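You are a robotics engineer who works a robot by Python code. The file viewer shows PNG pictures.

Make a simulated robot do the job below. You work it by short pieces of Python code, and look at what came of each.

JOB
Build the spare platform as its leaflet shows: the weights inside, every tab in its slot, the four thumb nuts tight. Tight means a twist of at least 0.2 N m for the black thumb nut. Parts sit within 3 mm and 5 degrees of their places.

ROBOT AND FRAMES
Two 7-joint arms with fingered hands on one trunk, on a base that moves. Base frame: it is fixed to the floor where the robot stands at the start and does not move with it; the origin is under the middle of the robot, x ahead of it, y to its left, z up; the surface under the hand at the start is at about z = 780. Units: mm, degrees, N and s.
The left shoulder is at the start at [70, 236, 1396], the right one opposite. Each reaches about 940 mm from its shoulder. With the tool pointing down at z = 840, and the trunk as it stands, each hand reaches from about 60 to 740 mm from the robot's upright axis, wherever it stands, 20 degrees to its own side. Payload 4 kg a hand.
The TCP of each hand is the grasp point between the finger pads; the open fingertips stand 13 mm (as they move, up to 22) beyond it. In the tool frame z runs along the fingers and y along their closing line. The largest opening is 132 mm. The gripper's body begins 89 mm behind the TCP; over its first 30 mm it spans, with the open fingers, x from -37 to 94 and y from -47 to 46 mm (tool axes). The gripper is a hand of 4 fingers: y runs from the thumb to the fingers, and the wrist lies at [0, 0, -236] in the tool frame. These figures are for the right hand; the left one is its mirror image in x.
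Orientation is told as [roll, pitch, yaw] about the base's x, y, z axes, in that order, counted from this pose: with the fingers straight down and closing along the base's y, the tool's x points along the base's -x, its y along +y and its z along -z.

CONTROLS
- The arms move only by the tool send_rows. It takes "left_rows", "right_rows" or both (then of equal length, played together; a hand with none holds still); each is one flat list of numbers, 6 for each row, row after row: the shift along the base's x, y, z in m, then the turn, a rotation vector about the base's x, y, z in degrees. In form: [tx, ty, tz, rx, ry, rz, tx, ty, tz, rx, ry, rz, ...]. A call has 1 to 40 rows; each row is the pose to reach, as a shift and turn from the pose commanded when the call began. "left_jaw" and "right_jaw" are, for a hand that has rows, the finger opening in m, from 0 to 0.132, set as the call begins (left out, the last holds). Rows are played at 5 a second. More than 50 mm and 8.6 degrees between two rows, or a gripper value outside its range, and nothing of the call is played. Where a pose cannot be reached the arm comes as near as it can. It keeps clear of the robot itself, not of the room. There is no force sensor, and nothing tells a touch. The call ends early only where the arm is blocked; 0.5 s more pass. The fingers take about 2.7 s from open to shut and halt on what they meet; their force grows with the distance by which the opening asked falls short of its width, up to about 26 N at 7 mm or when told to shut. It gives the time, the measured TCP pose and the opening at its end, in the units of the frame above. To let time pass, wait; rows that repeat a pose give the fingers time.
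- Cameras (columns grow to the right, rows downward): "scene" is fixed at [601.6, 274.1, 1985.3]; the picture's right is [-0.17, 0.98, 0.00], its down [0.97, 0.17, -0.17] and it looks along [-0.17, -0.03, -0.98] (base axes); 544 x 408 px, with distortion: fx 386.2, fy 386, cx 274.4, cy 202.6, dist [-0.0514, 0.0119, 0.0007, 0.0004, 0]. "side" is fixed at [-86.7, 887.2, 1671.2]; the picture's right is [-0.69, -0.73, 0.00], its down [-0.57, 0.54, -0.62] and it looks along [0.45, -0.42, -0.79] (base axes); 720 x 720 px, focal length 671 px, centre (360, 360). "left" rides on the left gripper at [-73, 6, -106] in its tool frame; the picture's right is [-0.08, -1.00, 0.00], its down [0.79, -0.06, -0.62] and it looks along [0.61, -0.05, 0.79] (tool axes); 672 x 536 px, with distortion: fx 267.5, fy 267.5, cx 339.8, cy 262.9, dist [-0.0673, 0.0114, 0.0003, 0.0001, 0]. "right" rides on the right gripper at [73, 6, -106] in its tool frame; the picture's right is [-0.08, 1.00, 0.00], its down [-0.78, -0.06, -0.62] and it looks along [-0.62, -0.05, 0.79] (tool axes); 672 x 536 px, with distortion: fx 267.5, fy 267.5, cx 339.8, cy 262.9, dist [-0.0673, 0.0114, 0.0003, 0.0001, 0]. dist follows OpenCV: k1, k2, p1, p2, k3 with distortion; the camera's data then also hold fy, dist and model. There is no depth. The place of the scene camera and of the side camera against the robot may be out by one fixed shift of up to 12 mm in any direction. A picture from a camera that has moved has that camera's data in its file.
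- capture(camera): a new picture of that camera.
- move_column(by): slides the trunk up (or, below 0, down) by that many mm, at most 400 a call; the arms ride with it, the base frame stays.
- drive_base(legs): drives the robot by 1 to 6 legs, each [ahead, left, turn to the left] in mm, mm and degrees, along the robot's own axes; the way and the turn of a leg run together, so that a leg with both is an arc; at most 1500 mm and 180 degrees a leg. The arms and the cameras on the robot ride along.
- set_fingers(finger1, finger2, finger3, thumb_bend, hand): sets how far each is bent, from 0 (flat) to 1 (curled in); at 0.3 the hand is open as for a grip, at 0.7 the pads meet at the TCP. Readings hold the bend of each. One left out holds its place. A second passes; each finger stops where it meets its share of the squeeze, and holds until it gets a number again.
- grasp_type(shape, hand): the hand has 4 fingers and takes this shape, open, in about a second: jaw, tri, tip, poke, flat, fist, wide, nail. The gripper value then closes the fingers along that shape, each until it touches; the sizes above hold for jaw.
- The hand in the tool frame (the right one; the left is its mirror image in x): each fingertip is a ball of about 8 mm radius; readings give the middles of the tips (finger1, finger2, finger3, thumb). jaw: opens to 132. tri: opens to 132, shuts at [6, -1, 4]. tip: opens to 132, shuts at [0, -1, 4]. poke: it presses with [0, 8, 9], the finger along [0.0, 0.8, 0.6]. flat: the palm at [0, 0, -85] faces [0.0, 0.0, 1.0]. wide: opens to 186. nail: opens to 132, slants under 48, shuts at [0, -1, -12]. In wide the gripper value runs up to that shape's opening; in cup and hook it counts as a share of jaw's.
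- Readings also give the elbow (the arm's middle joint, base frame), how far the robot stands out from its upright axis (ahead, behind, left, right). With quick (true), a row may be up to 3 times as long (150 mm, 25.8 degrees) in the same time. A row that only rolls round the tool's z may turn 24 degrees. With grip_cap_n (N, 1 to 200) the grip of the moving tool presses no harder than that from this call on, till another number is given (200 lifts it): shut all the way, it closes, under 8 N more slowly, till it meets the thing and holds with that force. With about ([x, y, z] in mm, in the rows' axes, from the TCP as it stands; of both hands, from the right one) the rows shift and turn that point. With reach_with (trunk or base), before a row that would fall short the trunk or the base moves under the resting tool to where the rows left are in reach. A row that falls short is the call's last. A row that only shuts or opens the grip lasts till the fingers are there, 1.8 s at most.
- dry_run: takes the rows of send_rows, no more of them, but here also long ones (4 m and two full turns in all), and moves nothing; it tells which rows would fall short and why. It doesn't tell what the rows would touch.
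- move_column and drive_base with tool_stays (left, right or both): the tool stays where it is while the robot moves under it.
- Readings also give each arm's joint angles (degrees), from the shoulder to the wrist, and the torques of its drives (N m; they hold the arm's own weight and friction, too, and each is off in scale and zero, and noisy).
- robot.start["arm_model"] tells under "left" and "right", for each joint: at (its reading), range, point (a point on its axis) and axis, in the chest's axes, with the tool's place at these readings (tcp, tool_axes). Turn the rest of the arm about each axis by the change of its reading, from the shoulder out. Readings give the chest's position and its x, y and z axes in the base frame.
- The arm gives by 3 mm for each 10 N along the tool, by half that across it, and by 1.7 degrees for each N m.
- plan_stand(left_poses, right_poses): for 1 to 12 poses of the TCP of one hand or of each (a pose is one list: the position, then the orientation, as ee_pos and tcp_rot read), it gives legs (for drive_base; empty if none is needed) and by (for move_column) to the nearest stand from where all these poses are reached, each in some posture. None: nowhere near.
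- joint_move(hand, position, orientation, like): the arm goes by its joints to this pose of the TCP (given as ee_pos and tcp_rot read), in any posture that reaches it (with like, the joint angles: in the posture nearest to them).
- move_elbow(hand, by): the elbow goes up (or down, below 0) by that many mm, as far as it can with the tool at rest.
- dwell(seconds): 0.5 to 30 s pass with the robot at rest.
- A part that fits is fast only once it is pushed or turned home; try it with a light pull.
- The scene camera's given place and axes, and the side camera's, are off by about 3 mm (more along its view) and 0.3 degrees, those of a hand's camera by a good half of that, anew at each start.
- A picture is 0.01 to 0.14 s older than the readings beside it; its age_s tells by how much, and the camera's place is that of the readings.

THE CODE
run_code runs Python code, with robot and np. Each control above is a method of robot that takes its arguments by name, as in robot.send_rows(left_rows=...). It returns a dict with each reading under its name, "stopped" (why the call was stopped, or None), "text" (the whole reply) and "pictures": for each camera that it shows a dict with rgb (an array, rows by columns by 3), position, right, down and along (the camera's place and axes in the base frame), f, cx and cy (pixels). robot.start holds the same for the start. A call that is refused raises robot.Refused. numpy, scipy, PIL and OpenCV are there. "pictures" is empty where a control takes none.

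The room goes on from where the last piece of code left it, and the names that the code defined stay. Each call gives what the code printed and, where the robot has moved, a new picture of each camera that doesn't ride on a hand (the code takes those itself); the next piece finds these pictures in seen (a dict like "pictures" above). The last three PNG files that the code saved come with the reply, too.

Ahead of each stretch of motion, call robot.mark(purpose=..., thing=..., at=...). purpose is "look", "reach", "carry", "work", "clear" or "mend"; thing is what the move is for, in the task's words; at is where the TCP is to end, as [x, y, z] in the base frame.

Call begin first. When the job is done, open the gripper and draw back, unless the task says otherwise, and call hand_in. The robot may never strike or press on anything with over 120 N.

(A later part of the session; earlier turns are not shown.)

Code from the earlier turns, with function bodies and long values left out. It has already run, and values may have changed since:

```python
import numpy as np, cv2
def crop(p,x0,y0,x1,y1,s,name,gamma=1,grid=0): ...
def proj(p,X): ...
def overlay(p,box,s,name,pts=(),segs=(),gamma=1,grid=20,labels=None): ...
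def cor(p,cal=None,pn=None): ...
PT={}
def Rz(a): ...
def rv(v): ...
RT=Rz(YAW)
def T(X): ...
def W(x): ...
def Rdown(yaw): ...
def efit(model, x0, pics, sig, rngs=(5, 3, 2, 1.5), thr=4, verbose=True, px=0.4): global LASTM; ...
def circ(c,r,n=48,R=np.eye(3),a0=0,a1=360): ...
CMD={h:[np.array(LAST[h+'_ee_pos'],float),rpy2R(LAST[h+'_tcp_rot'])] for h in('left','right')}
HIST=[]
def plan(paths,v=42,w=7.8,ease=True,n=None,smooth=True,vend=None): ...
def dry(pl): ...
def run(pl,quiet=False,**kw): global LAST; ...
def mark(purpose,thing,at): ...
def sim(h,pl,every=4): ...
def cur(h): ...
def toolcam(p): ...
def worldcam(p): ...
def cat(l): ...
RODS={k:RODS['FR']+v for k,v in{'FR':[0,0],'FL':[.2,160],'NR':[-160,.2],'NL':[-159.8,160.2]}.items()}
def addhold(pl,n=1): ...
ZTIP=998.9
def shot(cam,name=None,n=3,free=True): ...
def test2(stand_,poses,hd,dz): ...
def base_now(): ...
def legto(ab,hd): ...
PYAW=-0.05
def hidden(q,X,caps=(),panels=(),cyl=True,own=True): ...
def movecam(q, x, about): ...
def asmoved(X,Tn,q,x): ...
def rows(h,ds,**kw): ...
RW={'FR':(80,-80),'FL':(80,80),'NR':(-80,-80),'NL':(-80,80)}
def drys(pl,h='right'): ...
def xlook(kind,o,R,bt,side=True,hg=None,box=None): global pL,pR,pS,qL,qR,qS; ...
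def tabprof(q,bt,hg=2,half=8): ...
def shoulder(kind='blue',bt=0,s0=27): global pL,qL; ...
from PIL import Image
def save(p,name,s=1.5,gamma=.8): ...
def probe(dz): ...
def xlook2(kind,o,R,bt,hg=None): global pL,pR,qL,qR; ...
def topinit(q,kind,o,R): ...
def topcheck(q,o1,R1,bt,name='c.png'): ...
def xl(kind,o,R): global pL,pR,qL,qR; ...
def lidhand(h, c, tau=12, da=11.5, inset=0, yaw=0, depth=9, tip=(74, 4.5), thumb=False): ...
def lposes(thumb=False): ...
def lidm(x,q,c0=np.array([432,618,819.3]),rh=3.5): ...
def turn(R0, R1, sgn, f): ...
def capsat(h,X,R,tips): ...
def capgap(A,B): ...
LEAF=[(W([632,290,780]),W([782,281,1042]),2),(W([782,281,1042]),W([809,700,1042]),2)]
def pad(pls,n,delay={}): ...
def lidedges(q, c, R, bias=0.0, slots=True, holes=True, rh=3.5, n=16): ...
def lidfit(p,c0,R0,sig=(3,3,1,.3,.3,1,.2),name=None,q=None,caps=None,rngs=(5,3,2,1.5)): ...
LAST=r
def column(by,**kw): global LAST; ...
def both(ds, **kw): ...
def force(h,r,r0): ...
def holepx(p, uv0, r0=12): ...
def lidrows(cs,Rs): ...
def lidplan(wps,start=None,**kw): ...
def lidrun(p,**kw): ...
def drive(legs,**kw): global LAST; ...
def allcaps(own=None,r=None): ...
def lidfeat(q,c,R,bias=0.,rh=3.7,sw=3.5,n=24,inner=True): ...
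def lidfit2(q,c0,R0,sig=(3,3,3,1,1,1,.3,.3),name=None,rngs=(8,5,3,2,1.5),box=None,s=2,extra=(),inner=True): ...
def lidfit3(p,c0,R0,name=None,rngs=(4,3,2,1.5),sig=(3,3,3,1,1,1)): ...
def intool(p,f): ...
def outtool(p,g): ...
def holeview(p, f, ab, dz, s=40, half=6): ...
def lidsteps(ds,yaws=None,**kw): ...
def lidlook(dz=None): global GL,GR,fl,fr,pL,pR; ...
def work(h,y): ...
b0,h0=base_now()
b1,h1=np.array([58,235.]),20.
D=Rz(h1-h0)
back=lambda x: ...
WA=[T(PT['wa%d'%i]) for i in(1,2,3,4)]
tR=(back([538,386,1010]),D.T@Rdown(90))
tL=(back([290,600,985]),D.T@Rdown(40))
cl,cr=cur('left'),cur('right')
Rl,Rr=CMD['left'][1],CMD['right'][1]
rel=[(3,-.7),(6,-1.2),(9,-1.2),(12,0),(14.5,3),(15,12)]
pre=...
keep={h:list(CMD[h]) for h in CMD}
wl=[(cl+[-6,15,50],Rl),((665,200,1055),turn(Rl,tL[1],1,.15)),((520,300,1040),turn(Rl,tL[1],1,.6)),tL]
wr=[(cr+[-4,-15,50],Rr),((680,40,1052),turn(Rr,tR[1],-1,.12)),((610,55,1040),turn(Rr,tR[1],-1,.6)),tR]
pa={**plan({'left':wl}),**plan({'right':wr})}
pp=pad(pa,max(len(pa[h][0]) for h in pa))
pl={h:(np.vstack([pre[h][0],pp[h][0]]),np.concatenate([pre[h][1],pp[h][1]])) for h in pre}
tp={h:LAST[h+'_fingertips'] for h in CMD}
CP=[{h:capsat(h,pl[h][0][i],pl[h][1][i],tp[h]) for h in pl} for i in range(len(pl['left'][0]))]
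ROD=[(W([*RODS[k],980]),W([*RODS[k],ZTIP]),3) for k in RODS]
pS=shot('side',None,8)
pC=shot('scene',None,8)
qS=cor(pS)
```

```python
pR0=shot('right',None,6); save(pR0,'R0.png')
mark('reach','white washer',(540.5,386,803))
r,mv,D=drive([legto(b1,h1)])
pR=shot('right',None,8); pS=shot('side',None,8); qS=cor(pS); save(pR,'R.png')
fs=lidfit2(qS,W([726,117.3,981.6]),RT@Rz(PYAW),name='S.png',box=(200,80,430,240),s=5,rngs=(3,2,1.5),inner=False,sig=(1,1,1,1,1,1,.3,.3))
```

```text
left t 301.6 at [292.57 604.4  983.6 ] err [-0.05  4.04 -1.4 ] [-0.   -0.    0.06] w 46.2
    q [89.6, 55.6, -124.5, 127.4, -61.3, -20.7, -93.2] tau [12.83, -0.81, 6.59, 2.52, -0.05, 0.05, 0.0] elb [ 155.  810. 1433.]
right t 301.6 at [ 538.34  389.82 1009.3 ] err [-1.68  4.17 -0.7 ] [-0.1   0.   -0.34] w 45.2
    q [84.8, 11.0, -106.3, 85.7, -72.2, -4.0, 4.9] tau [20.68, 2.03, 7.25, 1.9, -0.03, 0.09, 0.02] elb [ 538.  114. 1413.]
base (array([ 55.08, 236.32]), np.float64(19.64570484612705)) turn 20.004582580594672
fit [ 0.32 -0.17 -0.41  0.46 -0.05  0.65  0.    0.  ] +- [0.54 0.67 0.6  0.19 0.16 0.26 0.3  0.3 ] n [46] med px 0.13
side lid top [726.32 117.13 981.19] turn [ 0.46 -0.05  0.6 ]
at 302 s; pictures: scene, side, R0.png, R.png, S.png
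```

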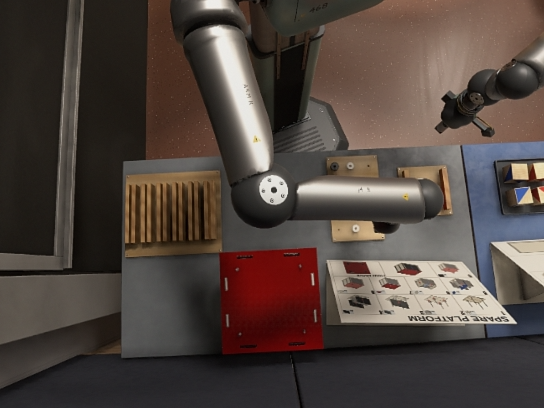

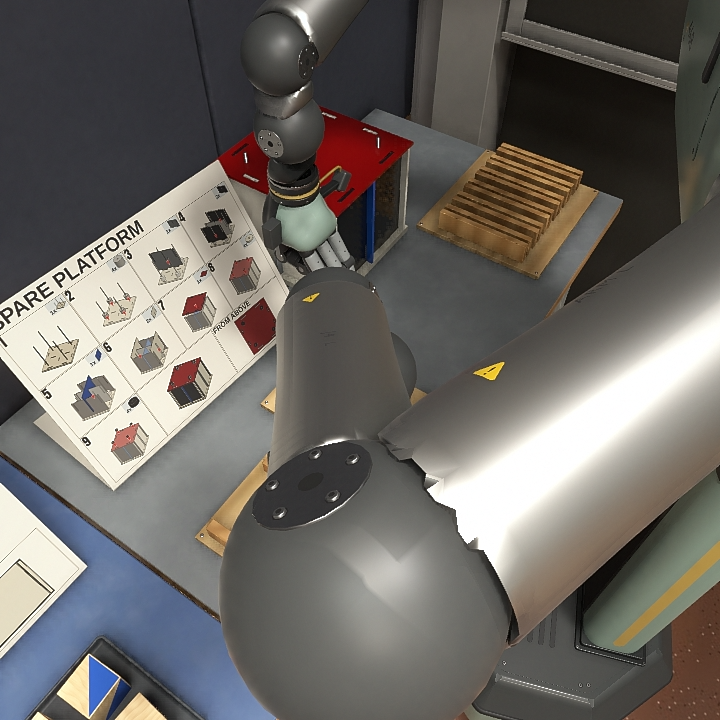

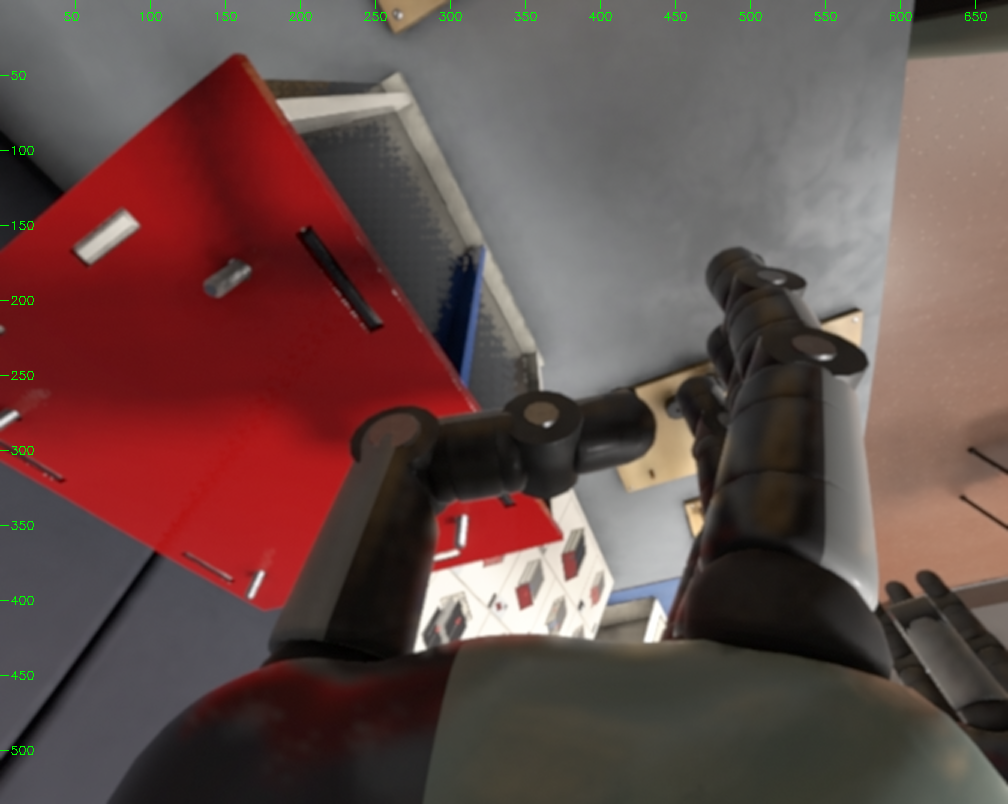

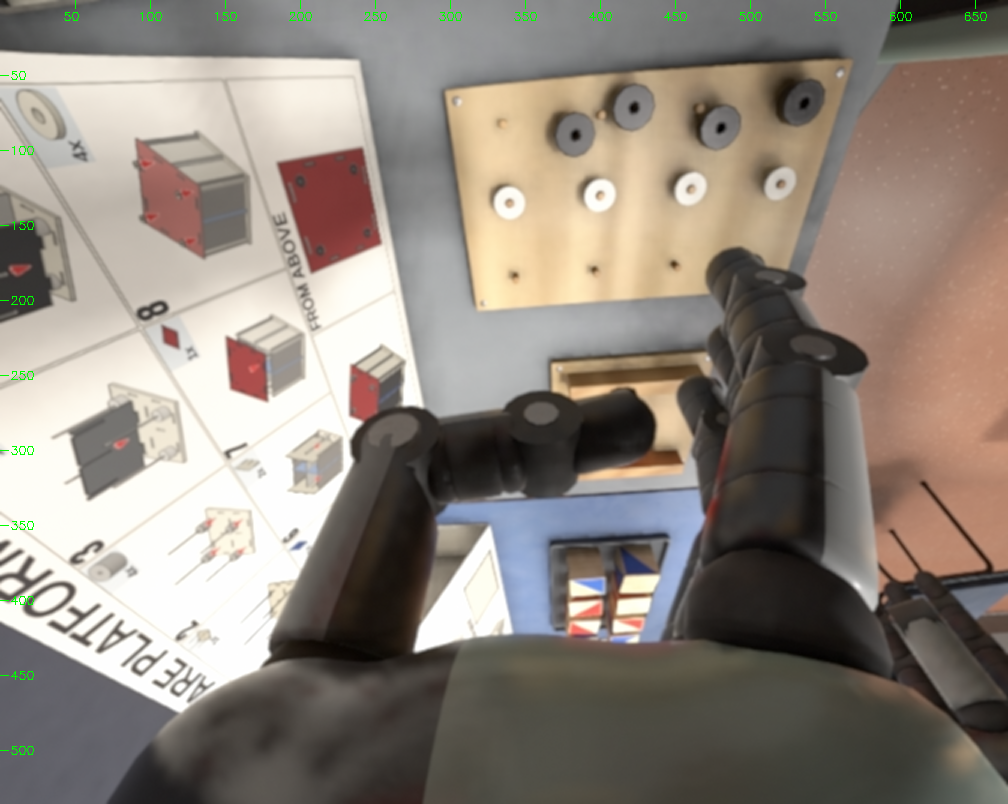

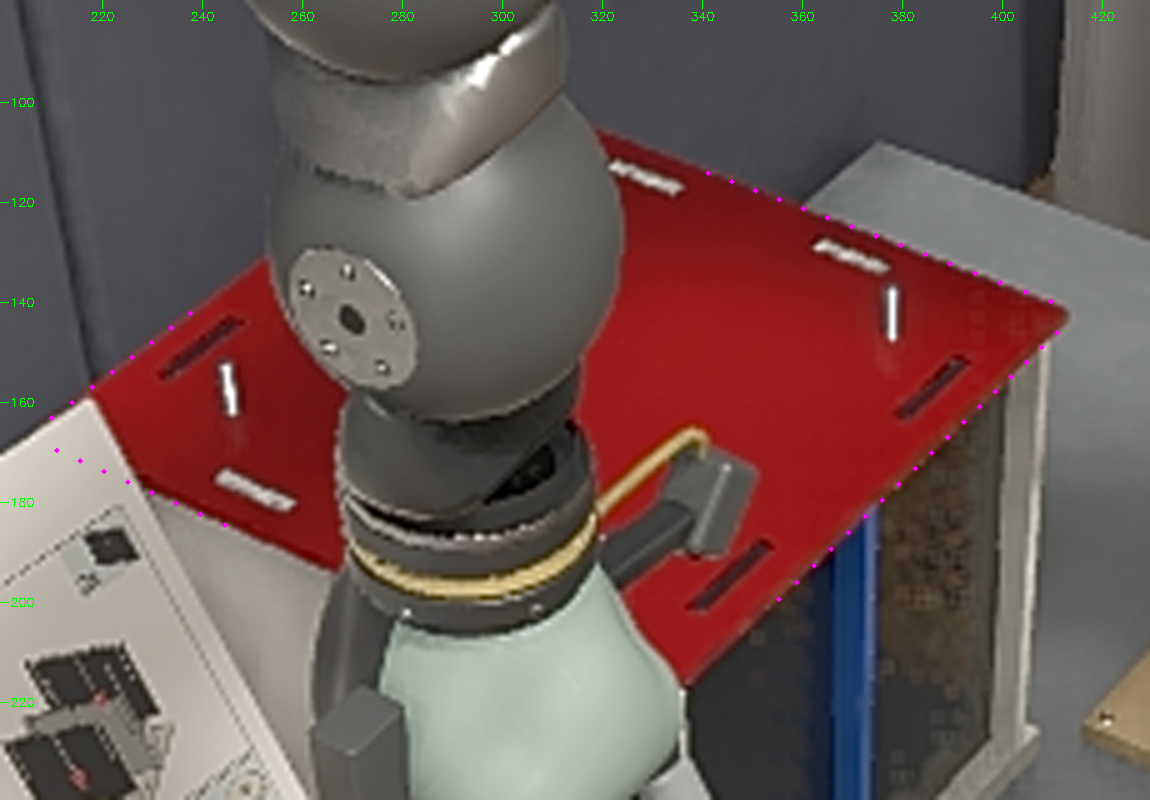

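```python
pA=pR; print(LAST['right_bend'],LAST['right_fingertips'])
def discm(q,c,r,th,rh=None,R=np.eye(3),n=40):
    # silhouette of a short upright cylinder with top middle c
    X,Tn=circ(c,r,n,R); near=((X-c)@(q['position']-c))>r*r; X=X-np.outer(near,R[:,2])*th
    return (X,Tn) if rh is None else cat([(X,Tn),circ(c,rh,16,R)])
qA=worldcam(pA)
for i in range(4):
    x=efit(lambda x,q:discm(q,W(WA[i]+[x[0],x[1],0]),11+x[2],3),np.zeros(3),[qA],[3,3,.5],rngs=(4,2,1.5))
R90=Rdown(90)
tg=WA[3]+[-1+1.5,-3,33]
pl=addhold(plan({'right':[(tg+[0,0,40],R90),(tg,R90)]}),2)
r=run(pl,right_jaw=0.034); print(r['right_shape'],r['right_bend'],r['right_fingertips'])
pR=shot('right',None,8); save(pR,'R.png'); crop(pR,280,130,400,290,7,'a.png',.8,20)
```

```text
[0.33, 0.31, 0.34, 0.99] [[22.1, 68.0, 9.0], [-0.4, 71.9, 5.4], [-23.1, 66.8, 7.2], [-0.2, 27.0, -29.7]]
fit [-1.99  0.93 -0.44] +- [0.11 0.11 0.08] n [40] med px 0.13
fit [-1.56  1.18 -0.23] +- [0.1  0.1  0.07] n [40] med px 0.08
fit [-0.98  1.2  -0.07] +- [0.1  0.1  0.07] n [40] med px 0.06
fit [-0.54  1.16 -0.01] +- [0.11 0.1  0.07] n [40] med px 0.15
right t 304.4 at [539.45 385.67 832.8 ] err [-1.55  2.67 -0.08] [ 0.   0.  -0.5] w 34.9
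    q [67.4, 2.7, -115.3, 59.9, -56.2, -7.4, -9.8] tau [19.31, -0.89, 5.83, 2.24, -0.12, 0.01, 0.02] elb [ 493.  155. 1308.]
jaw [0.6, 0.59, 0.6, 0.59] [[22.2, 24.7, 4.1], [0.2, 26.4, 4.9], [-22.4, 25.2, 5.4], [-0.1, -28.2, 3.3]]
at 304 s; pictures: scene, side, R.png, a.png
```

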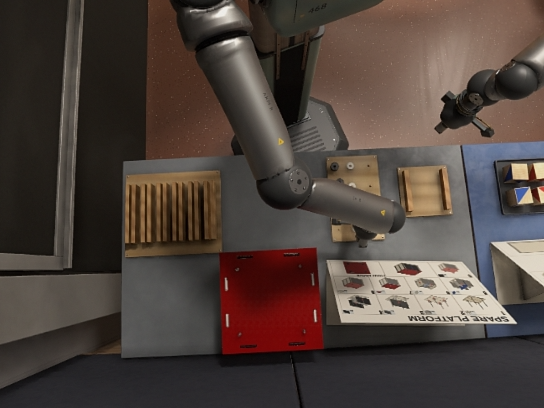

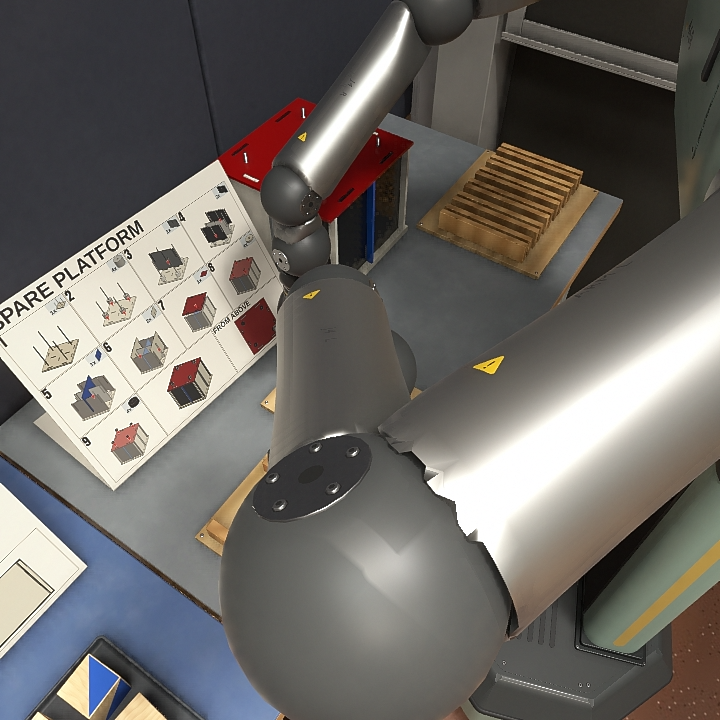

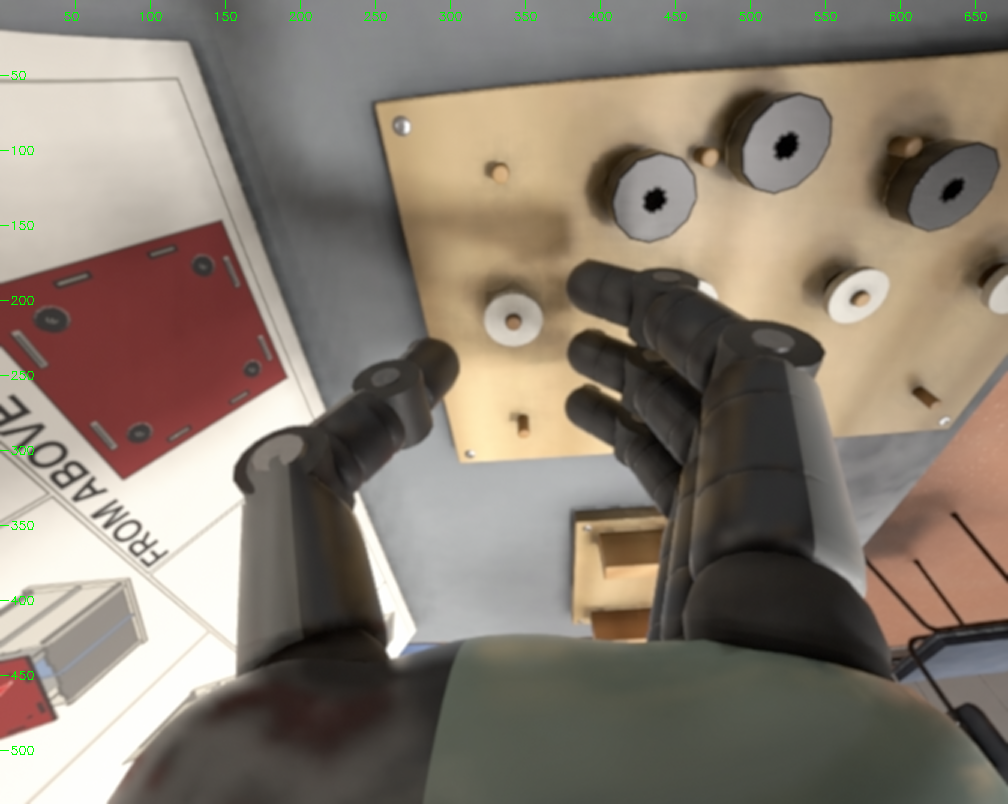

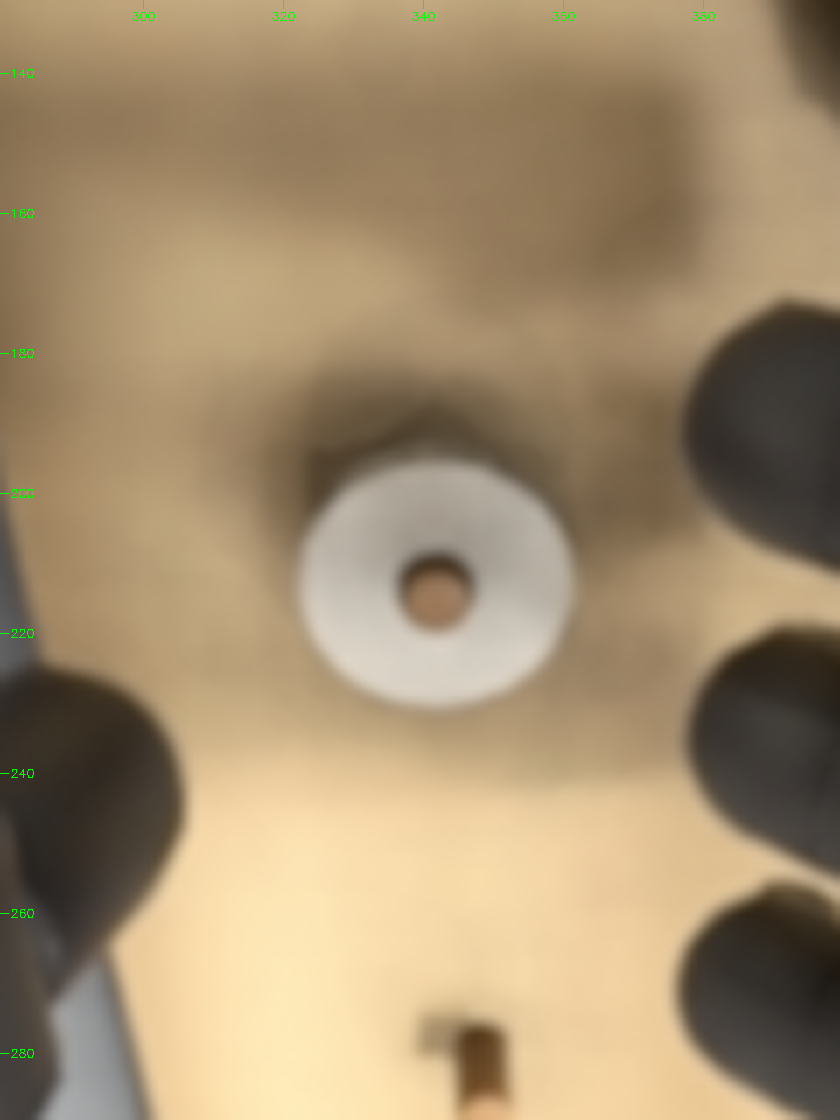

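```python
qR=worldcam(pR)
x=efit(lambda x,q:circ(W(WA[3]+x[:3]),11+x[3],40),np.zeros(4),[qA,qR],[3,3,3,.5],rngs=(3,2,1.5))
x=efit(lambda x,q:cat([circ(W(WA[i]+x[:3]),11+x[3],40) for i in(1,3)]),np.zeros(4),[qR],[3,3,3,.5],rngs=(3,2,1.5))
c=W(WA[3]+x[:3]); print('washer top',T(c),'tool',(c-pR['tcp'])@pR['Rt'])
overlay(pR,(310,180,375,245),14,'a.png',pts=proj(qR,np.vstack([circ(c,11+x[3],24)[0],circ(c-[0,0,3],11+x[3],24)[0],circ(c,3.2,12)[0]])),gamma=.6)
c2=W(WA[1]+x[:3]); overlay(pR,(530,160,610,235),12,'b.png',pts=proj(qR,np.vstack([circ(c2,11+x[3],24)[0],circ(c2-[0,0,3],11+x[3],24)[0],circ(c2,3.2,12)[0]])),gamma=.6)
crop(pR,390,50,672,170,4,'c.png',.6,20)
```

```text
fit [-0.7   0.96 -0.2   0.14] +- [0.05 0.17 0.37 0.04] n [40, 40] med px 0.08
fit [-0.77  0.45  0.8   0.02] +- [0.05 0.06 0.09 0.03] n [80] med px 0.08
washer top [539.73 386.45 800.68] tool [-0.44  0.61 31.88]
at 304 s; pictures: a.png, b.png, c.png
```

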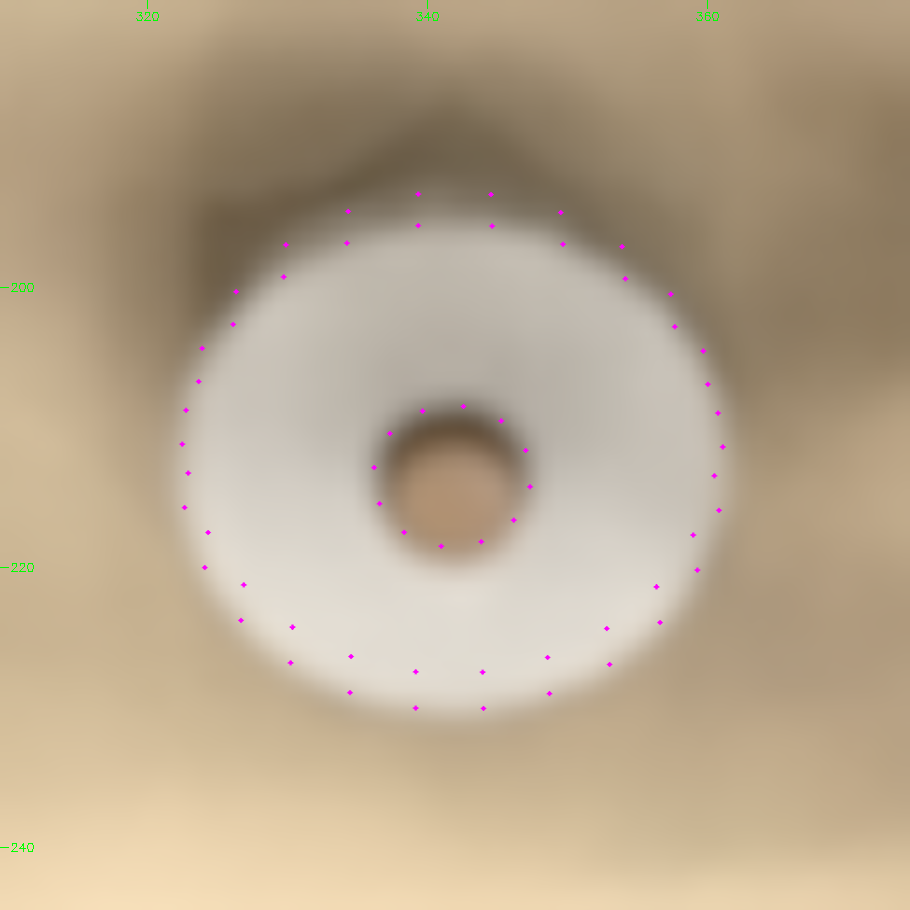

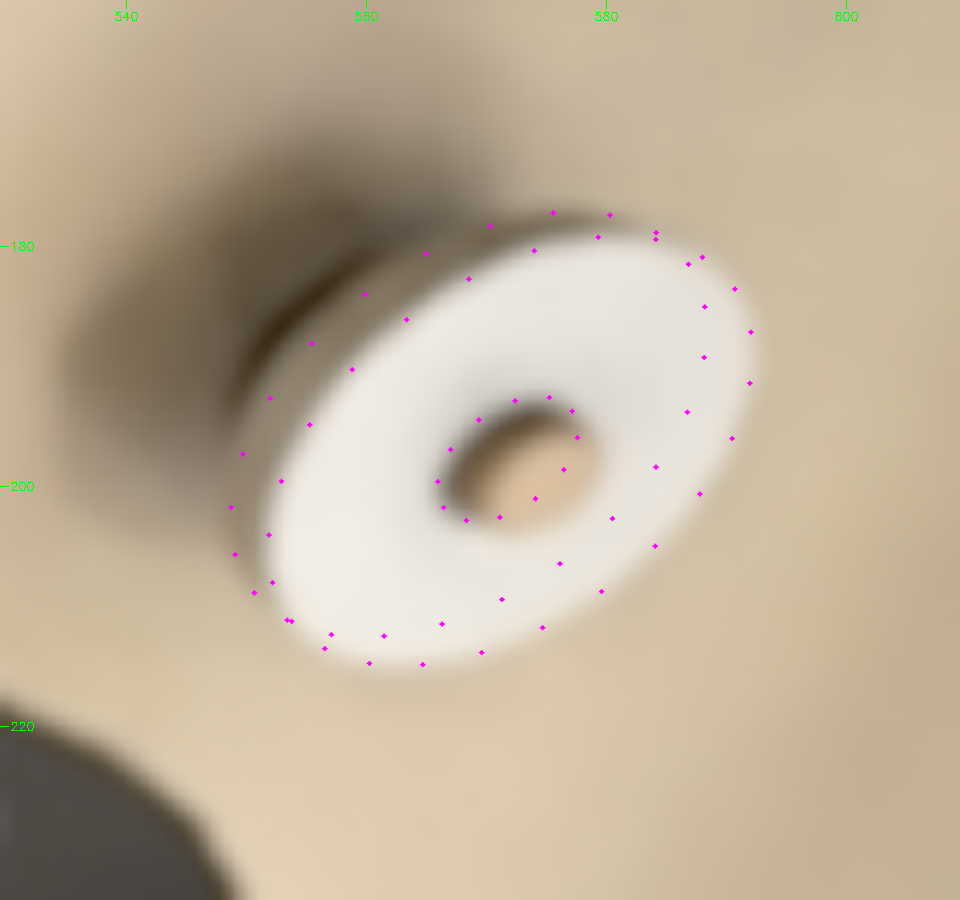

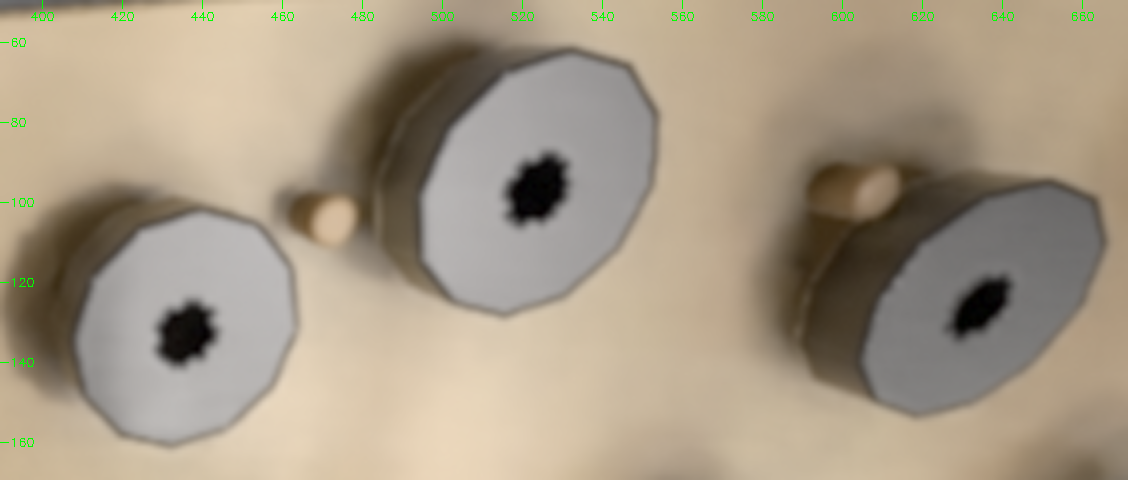

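```python
def toolmove(v,h='right'): return T(CMD[h][1]@np.asarray(v,float))
def washfit(p,c0,name=None,sig=(3,3,3,.05,.05),box=(310,205,375,275),rngs=(4,2.5,1.5),r=11.05,peg=False):
    # washer top face in tool axes: middle and lean
    q=toolcam(p); X,Tn=circ([0,0,0],r,48); ang=np.degrees(np.arctan2(X[:,1],X[:,0]))
    near=(abs(c0[2]-4)<12); ok=(np.abs(np.abs(ang)-90)>28) if near else np.ones(48,bool); X,Tn=X[ok],Tn[ok]
    def m(x,q_): R=rv([x[3],x[4],0]); return np.asarray(c0)+x[:3]+X@R.T,Tn@R.T
    x=efit(m,np.zeros(5),[q],sig,rngs=rngs,thr=3,verbose=False); c=np.asarray(c0)+x[:3]
    if name: overlay(p,box,12,name,pts=proj(q,np.vstack([m(x,q)[0],circ(c,3.25,12)[0]])),gamma=.6)
    print('washer in tool',np.round(c,2),'lean',np.round(x[3:],1)); return c,x[3:]
d=toolmove([-.44,1.6,29.2])
r=rows('right',[d*[.6,.6,.2],d*[1,1,.5],d*[1,1,.78],d*[1,1,.94],d,d])
pR=shot('right',None,8); cw,_=washfit(pR,(0,-1,2.7),'a.png'); print(r['right_fingertips'])
```

```text
right t 305.7 at [538.86 386.21 805.1 ] err [-0.54  2.78  1.42] [ 0.   0.  -0.5] w 35.1
    q [64.1, 0.1, -116.8, 52.9, -53.5, -6.0, -12.8] tau [18.84, -1.85, 4.93, 1.84, 0.17, 0.14, -0.08] elb [ 477.  164. 1290.]
washer in tool [-0.42 -0.19  3.6 ] lean [-0.  0.]
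[[22.2, 24.7, 4.1], [0.3, 25.9, 4.8], [-22.4, 25.2, 5.4], [-0.1, -28.2, 3.3]]
at 306 s; pictures: scene, side, a.png
```

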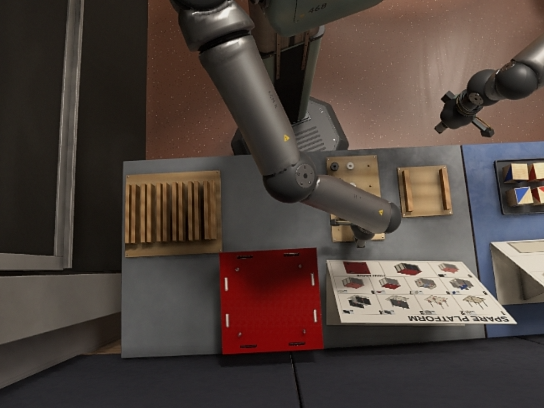

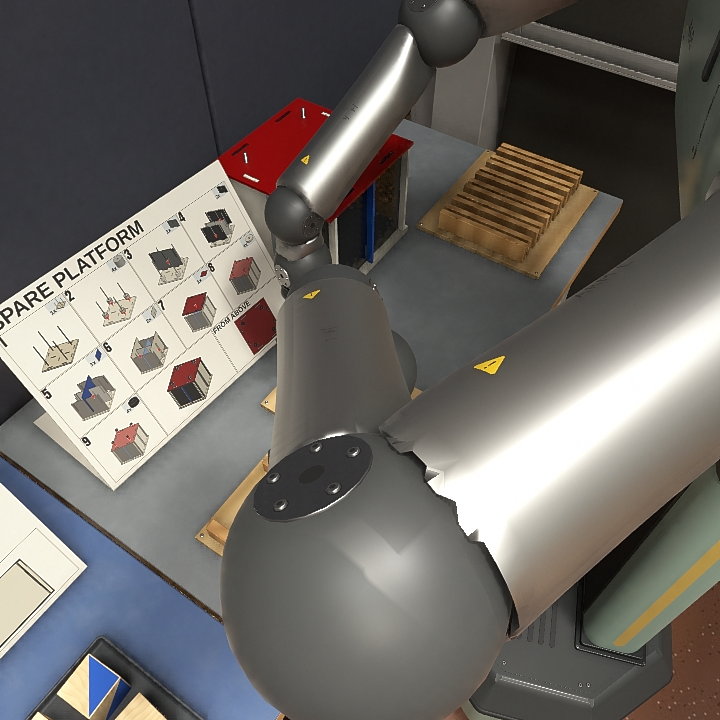

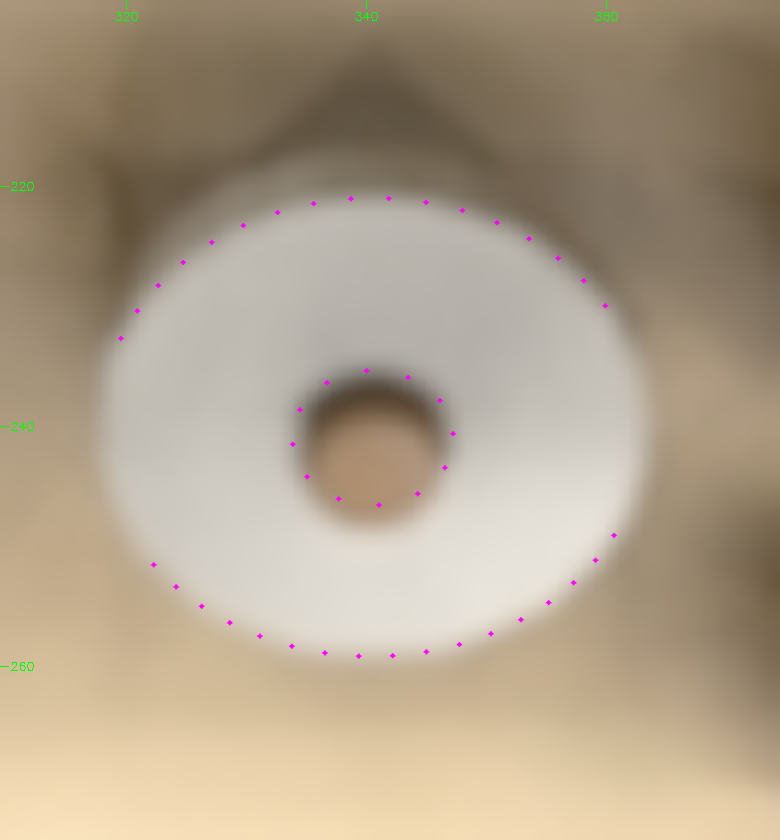

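```python
d=toolmove([-.3,.7,1.4])
r=rows('right',[d,d,d,d],right_jaw=0.0,grip_cap_n=10); print(r['right_bend'],r['right_fingertips'])
pR=shot('right',None,8); cw,_=washfit(pR,cw,'a.png')
mark('carry','white washer',np.r_[RODS['FL'],995])
r=rows('right',[(0,0,2),(0,0,6),(0,0,12),(0,0,20)]); print(r['right_bend'],r['right_fingertips'])
pR=shot('right',None,8); cw,lw=washfit(pR,cw,'b.png',sig=(3,3,2,5,5)); save(pR,'R.png')
```

```text
right t 307.0 at [537.17 386.91 804.5 ] err [-1.53  3.17  2.22] [ 0.   0.1 -0.5] w 18.1
    q [64.0, -0.1, -116.8, 52.6, -53.5, -5.8, -12.9] tau [18.09, -0.23, 4.04, 0.81, 0.11, -0.3, 0.01] elb [ 479.  169. 1289.]
[0.68, 0.65, 0.68, 0.62] [[22.9, 11.9, 4.5], [-0.3, 17.7, 4.5], [-23.0, 12.0, 5.4], [-0.1, -21.8, 2.5]]
washer in tool [ 1.01 -1.04  2.97] lean [-0.  0.]
right t 308.3 at [538.23 387.07 820.4 ] err [-0.47  3.34 -1.88] [ 0.1 -0.  -0.5] w 11.6
    q [65.9, 1.8, -115.6, 57.5, -55.3, -7.4, -11.0] tau [19.31, -1.56, 5.61, 2.03, -0.15, 0.21, 0.03] elb [ 487.  155. 1297.]
[0.71, 0.64, 0.72, 0.64] [[22.9, 5.3, 3.8], [-0.3, 17.7, 4.5], [-21.8, 3.7, 3.7], [-0.4, -19.0, 3.1]]
washer in tool [1.42 0.49 3.01] lean [3.2 2.2]
at 308 s; pictures: scene, side, a.png, b.png, R.png
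```

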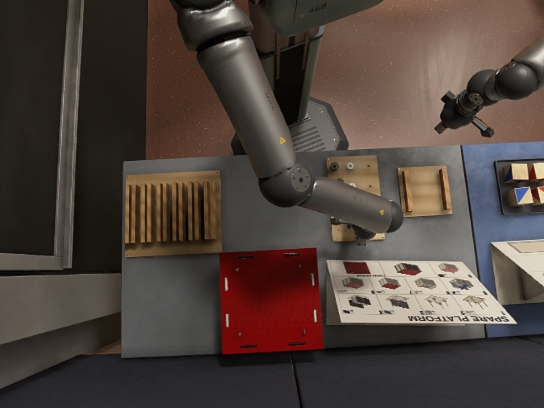

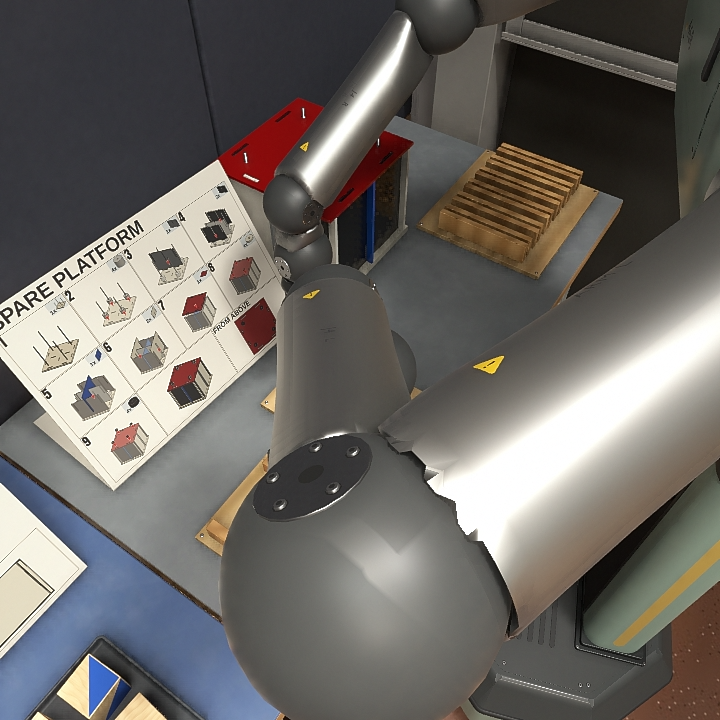

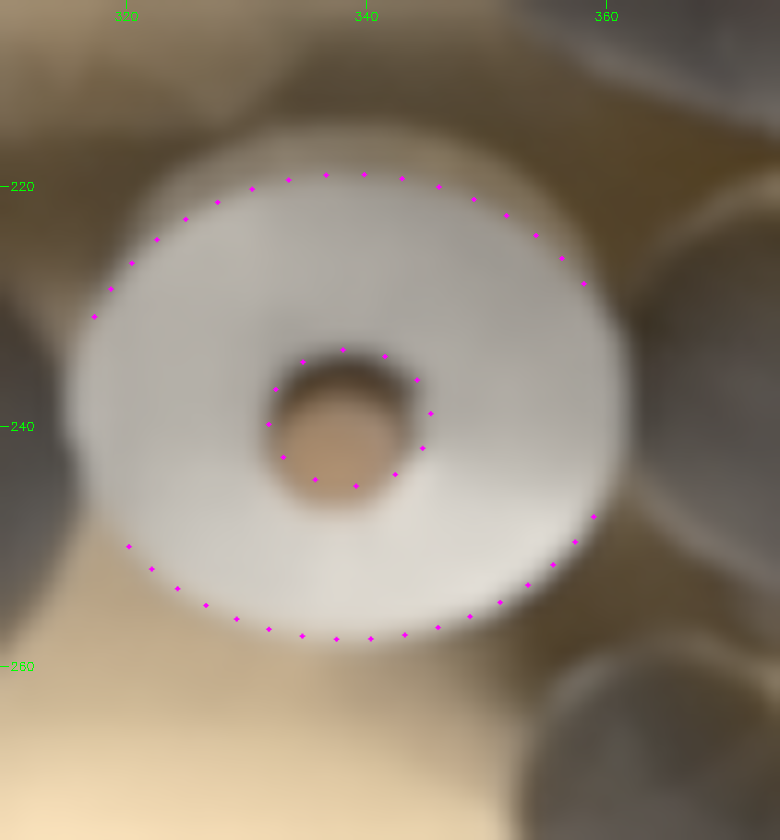

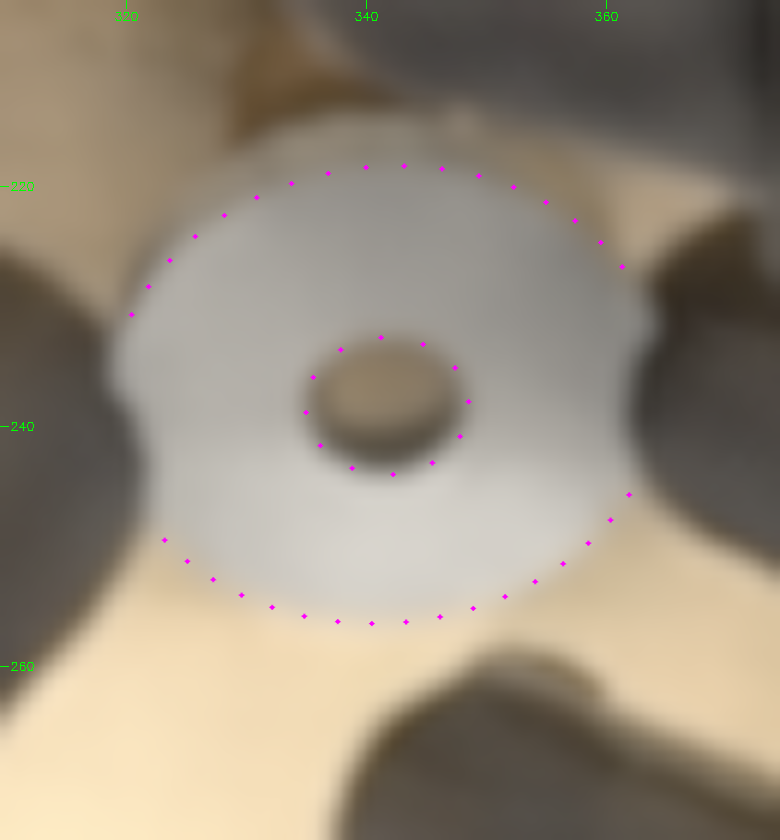

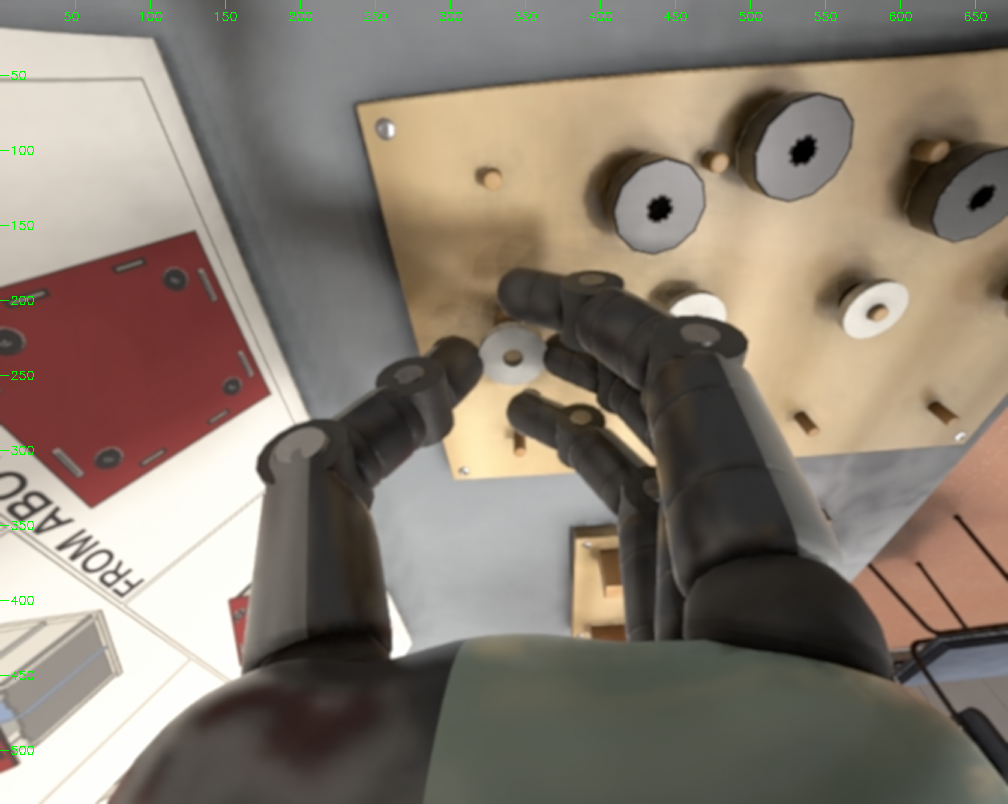

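```python
def attool(ptool,target,R):  # TCP (table) that puts a tool point at target
    return np.asarray(target,float)-T(R@np.asarray(ptool,float))
BI=np.array([-.5,3.,-.5])
xa=attool(cw+[0,0,4],np.r_[RODS['FL'],ZTIP]+[-17,0,20],R90)-BI
wp=[((538,365,900),None),((560,290,1010),None),((640,215,1042),None),((740,198,1040),None),(xa,None)]
pl=addhold(plan({'right':wp}),1); print(len(pl['right'][0]),drys(pl))
tp=LAST['right_fingertips']; CP=[capsat('right',x,R,tp) for x,R in zip(*pl['right'])]
BOX=[(W([601,-8,978]),W([601,242,978]),4),(W([601,242,978]),W([851,242,978]),4)]
print([round(capgap(LEAF,c_)) for c_ in CP]); print([round(capgap(ROD+BOX,c_)) for c_ in CP])
r=run(pl)
pR=shot('right',None,8); cw,lw=washfit(pR,cw,'b.png',sig=(3,3,2,5,5)); save(pR,'R.png')
```

```text
15 every row is in reach
[112, 119, 128, 134, 138, 140, 133, 123, 109, 87, 74, 57, 53, 51, 51]
[58, 55, 62, 73, 70, 51, 37, 41, 31, 29, 49, 39, 19, 13, 13]
right t 311.8 at [ 789.99  197.08 1026.9 ] err [0.   1.26 0.49] [ 0.1 -0.2 -0.4] w 9.4
    q [88.4, 20.8, -117.2, 45.7, -67.9, 17.7, -41.1] tau [24.43, 1.84, 5.25, -0.99, 0.06, 0.02, 0.01] elb [ 547.   56. 1427.]
washer in tool [2.18 0.25 3.54] lean [2.8 0.4]
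at 312 s; pictures: scene, side, b.png, R.png
```

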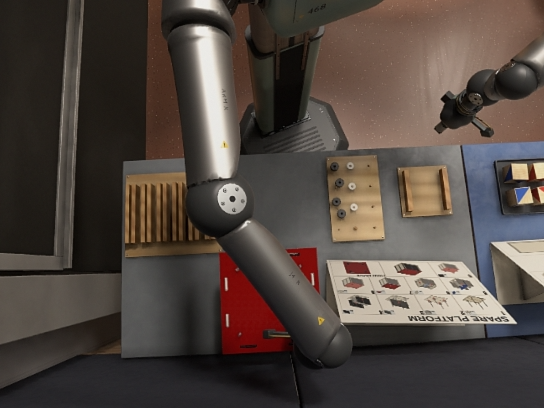

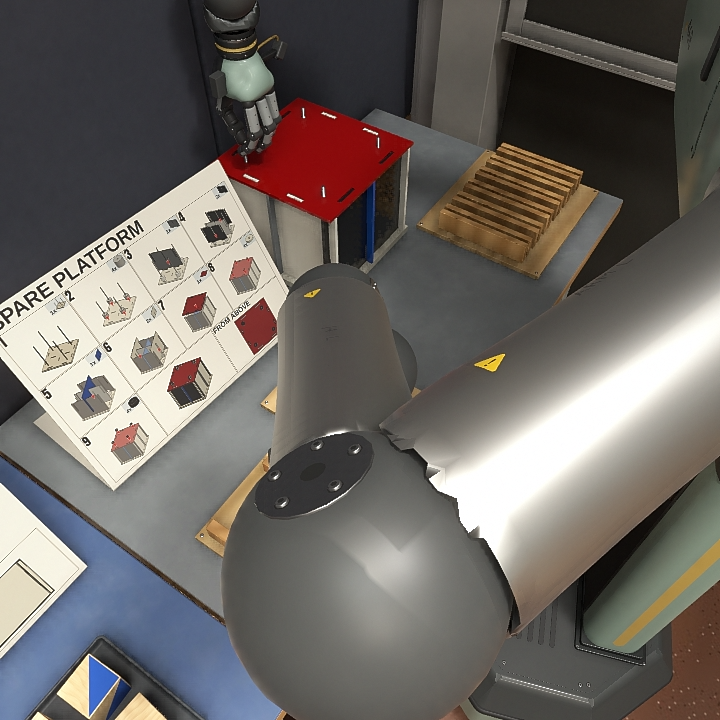

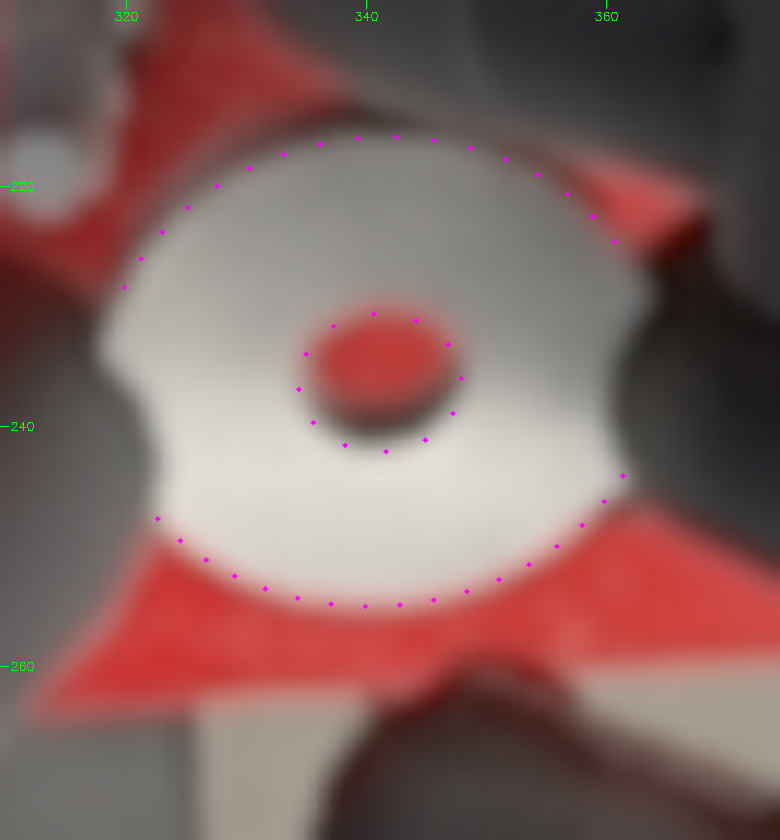

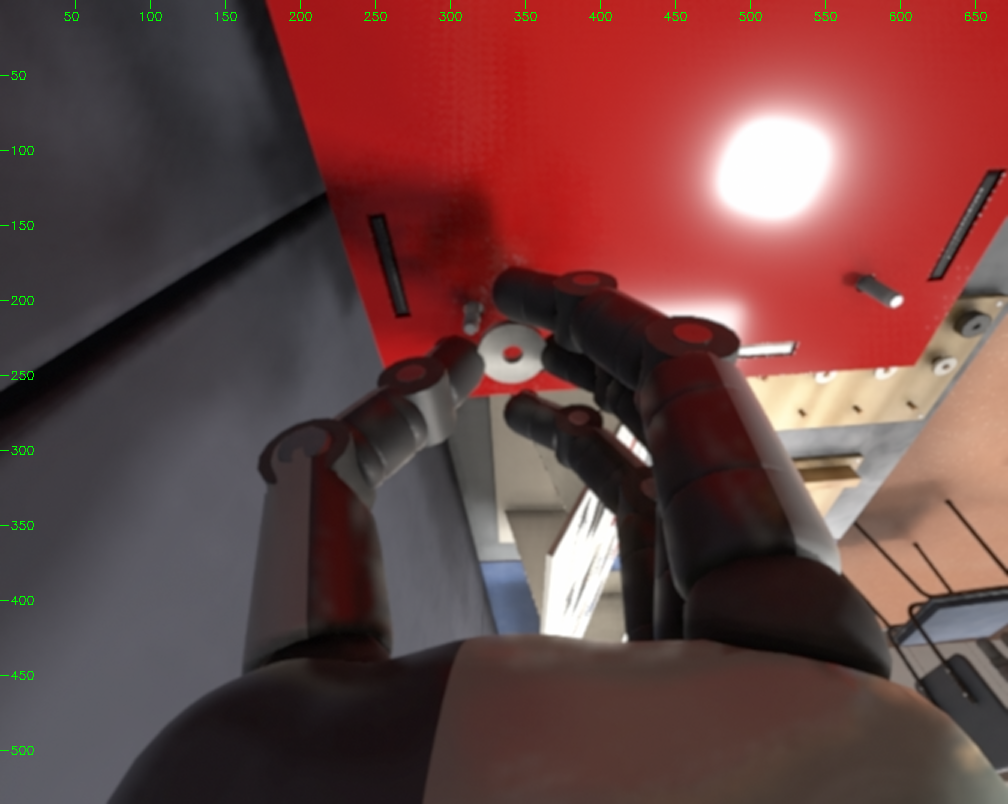

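```python
LT=(W([726,117.3,981.6]),RT@Rz(PYAW)); ROFF={k:np.array(RW[k],float) for k in RW}; HT=ZTIP-981.6
def topreg(p,name=None,rngs=(6,4,2.5,1.5),extra=(),sig=(2,2,2,.25,.25,.3)):
    # camera of picture p set right against the seated lid
    q=worldcam(p) if p['cam'] in('left','right') else cor(p); raw=q['rgb']
    q['rgb']=np.repeat((200*raw[...,:1]/(raw.sum(2,keepdims=True)+10)+.1*raw[...,:1]),3,2)
    X,Tn=lidfeat(q,*LT,-.1,3.87,3.6,n=40); loc=(X-LT[0])@LT[1]; ok=np.linalg.norm(np.abs(loc[:,:2])-80,axis=1)>6
    caps=[(a,b,r_+3) for a,b,r_ in allcaps(q['cam'])]+[(LT[0]+LT[1]@[*RW[k],0],LT[0]+LT[1]@[*RW[k],18],14) for k in RW]+list(extra)
    ok&=~hidden(q,X,caps,(),False); X,Tn=X[ok],Tn[ok]
    x=efit(lambda x,p_:asmoved(X,Tn,q,x),np.zeros(6),[q],sig,rngs=rngs,thr=2,verbose=False)
    q2=movecam(q,x,None); q2['rgb']=raw; q2['dx']=x
    if 'tcp' in p:
        dR=rv(W(x[3:6])); q2['tcp']=q2['position']+dR@(p['tcp']-q['position']); q2['Rt']=dR@p['Rt']
    e,n,okk,w=LASTM[0]; res=np.abs(((proj(q2,X)-e)*n).sum(1))[okk]
    print('reg',np.round(x,2),'n',int(okk.sum()),'med',round(np.median(res),2))
    if name: overlay(p,(0,0,672,430),2,name,pts=proj(q2,X),gamma=.7)
    return q2
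def onlid(X): return (np.asarray(X)-LT[0])@LT[1]
def rodview(q,k,name=None,s=14,half=22):
    tip=LT[0]+LT[1]@[*ROFF[k],HT]; base=LT[0]+LT[1]@[*ROFF[k],0]; uv=proj(q,(tip+base)/2)[0].astype(int)
    return overlay(q,(uv[0]-half,uv[1]-half,uv[0]+half,uv[1]+half),s,name or 'tmp.png',pts=proj(q,np.vstack([circ(tip,2,12)[0],circ(tip-[0,0,1],3,12)[0],circ(base,3,12)[0]])),gamma=.7,grid=10)
qR=topreg(pR,'R.png'); print('tcp',T(qR['tcp']))
LASTsave=LAST; LAST=[r_ for r_,c_ in HIST if abs(r_['time']-299.6)<.06][0]; q0=topreg(pR0,'R0.png'); LAST=LASTsave
Image.fromarray(np.vstack([np.hstack([rodview(qR,'FL'),rodview(qR,'NL')]),np.hstack([rodview(q0,'NR'),rodview(q0,'NL')])])).save('a.png')
```

```text
reg [-4.38 -1.72  1.62 -0.03 -0.63 -0.89] n 55 med 0.34
tcp [ 788.59  195.39 1028.86]
reg [-0.46 -0.87  1.27  0.18  0.45  0.15] n 92 med 0.26
at 312 s; pictures: R0.png, tmp.png, a.png
```

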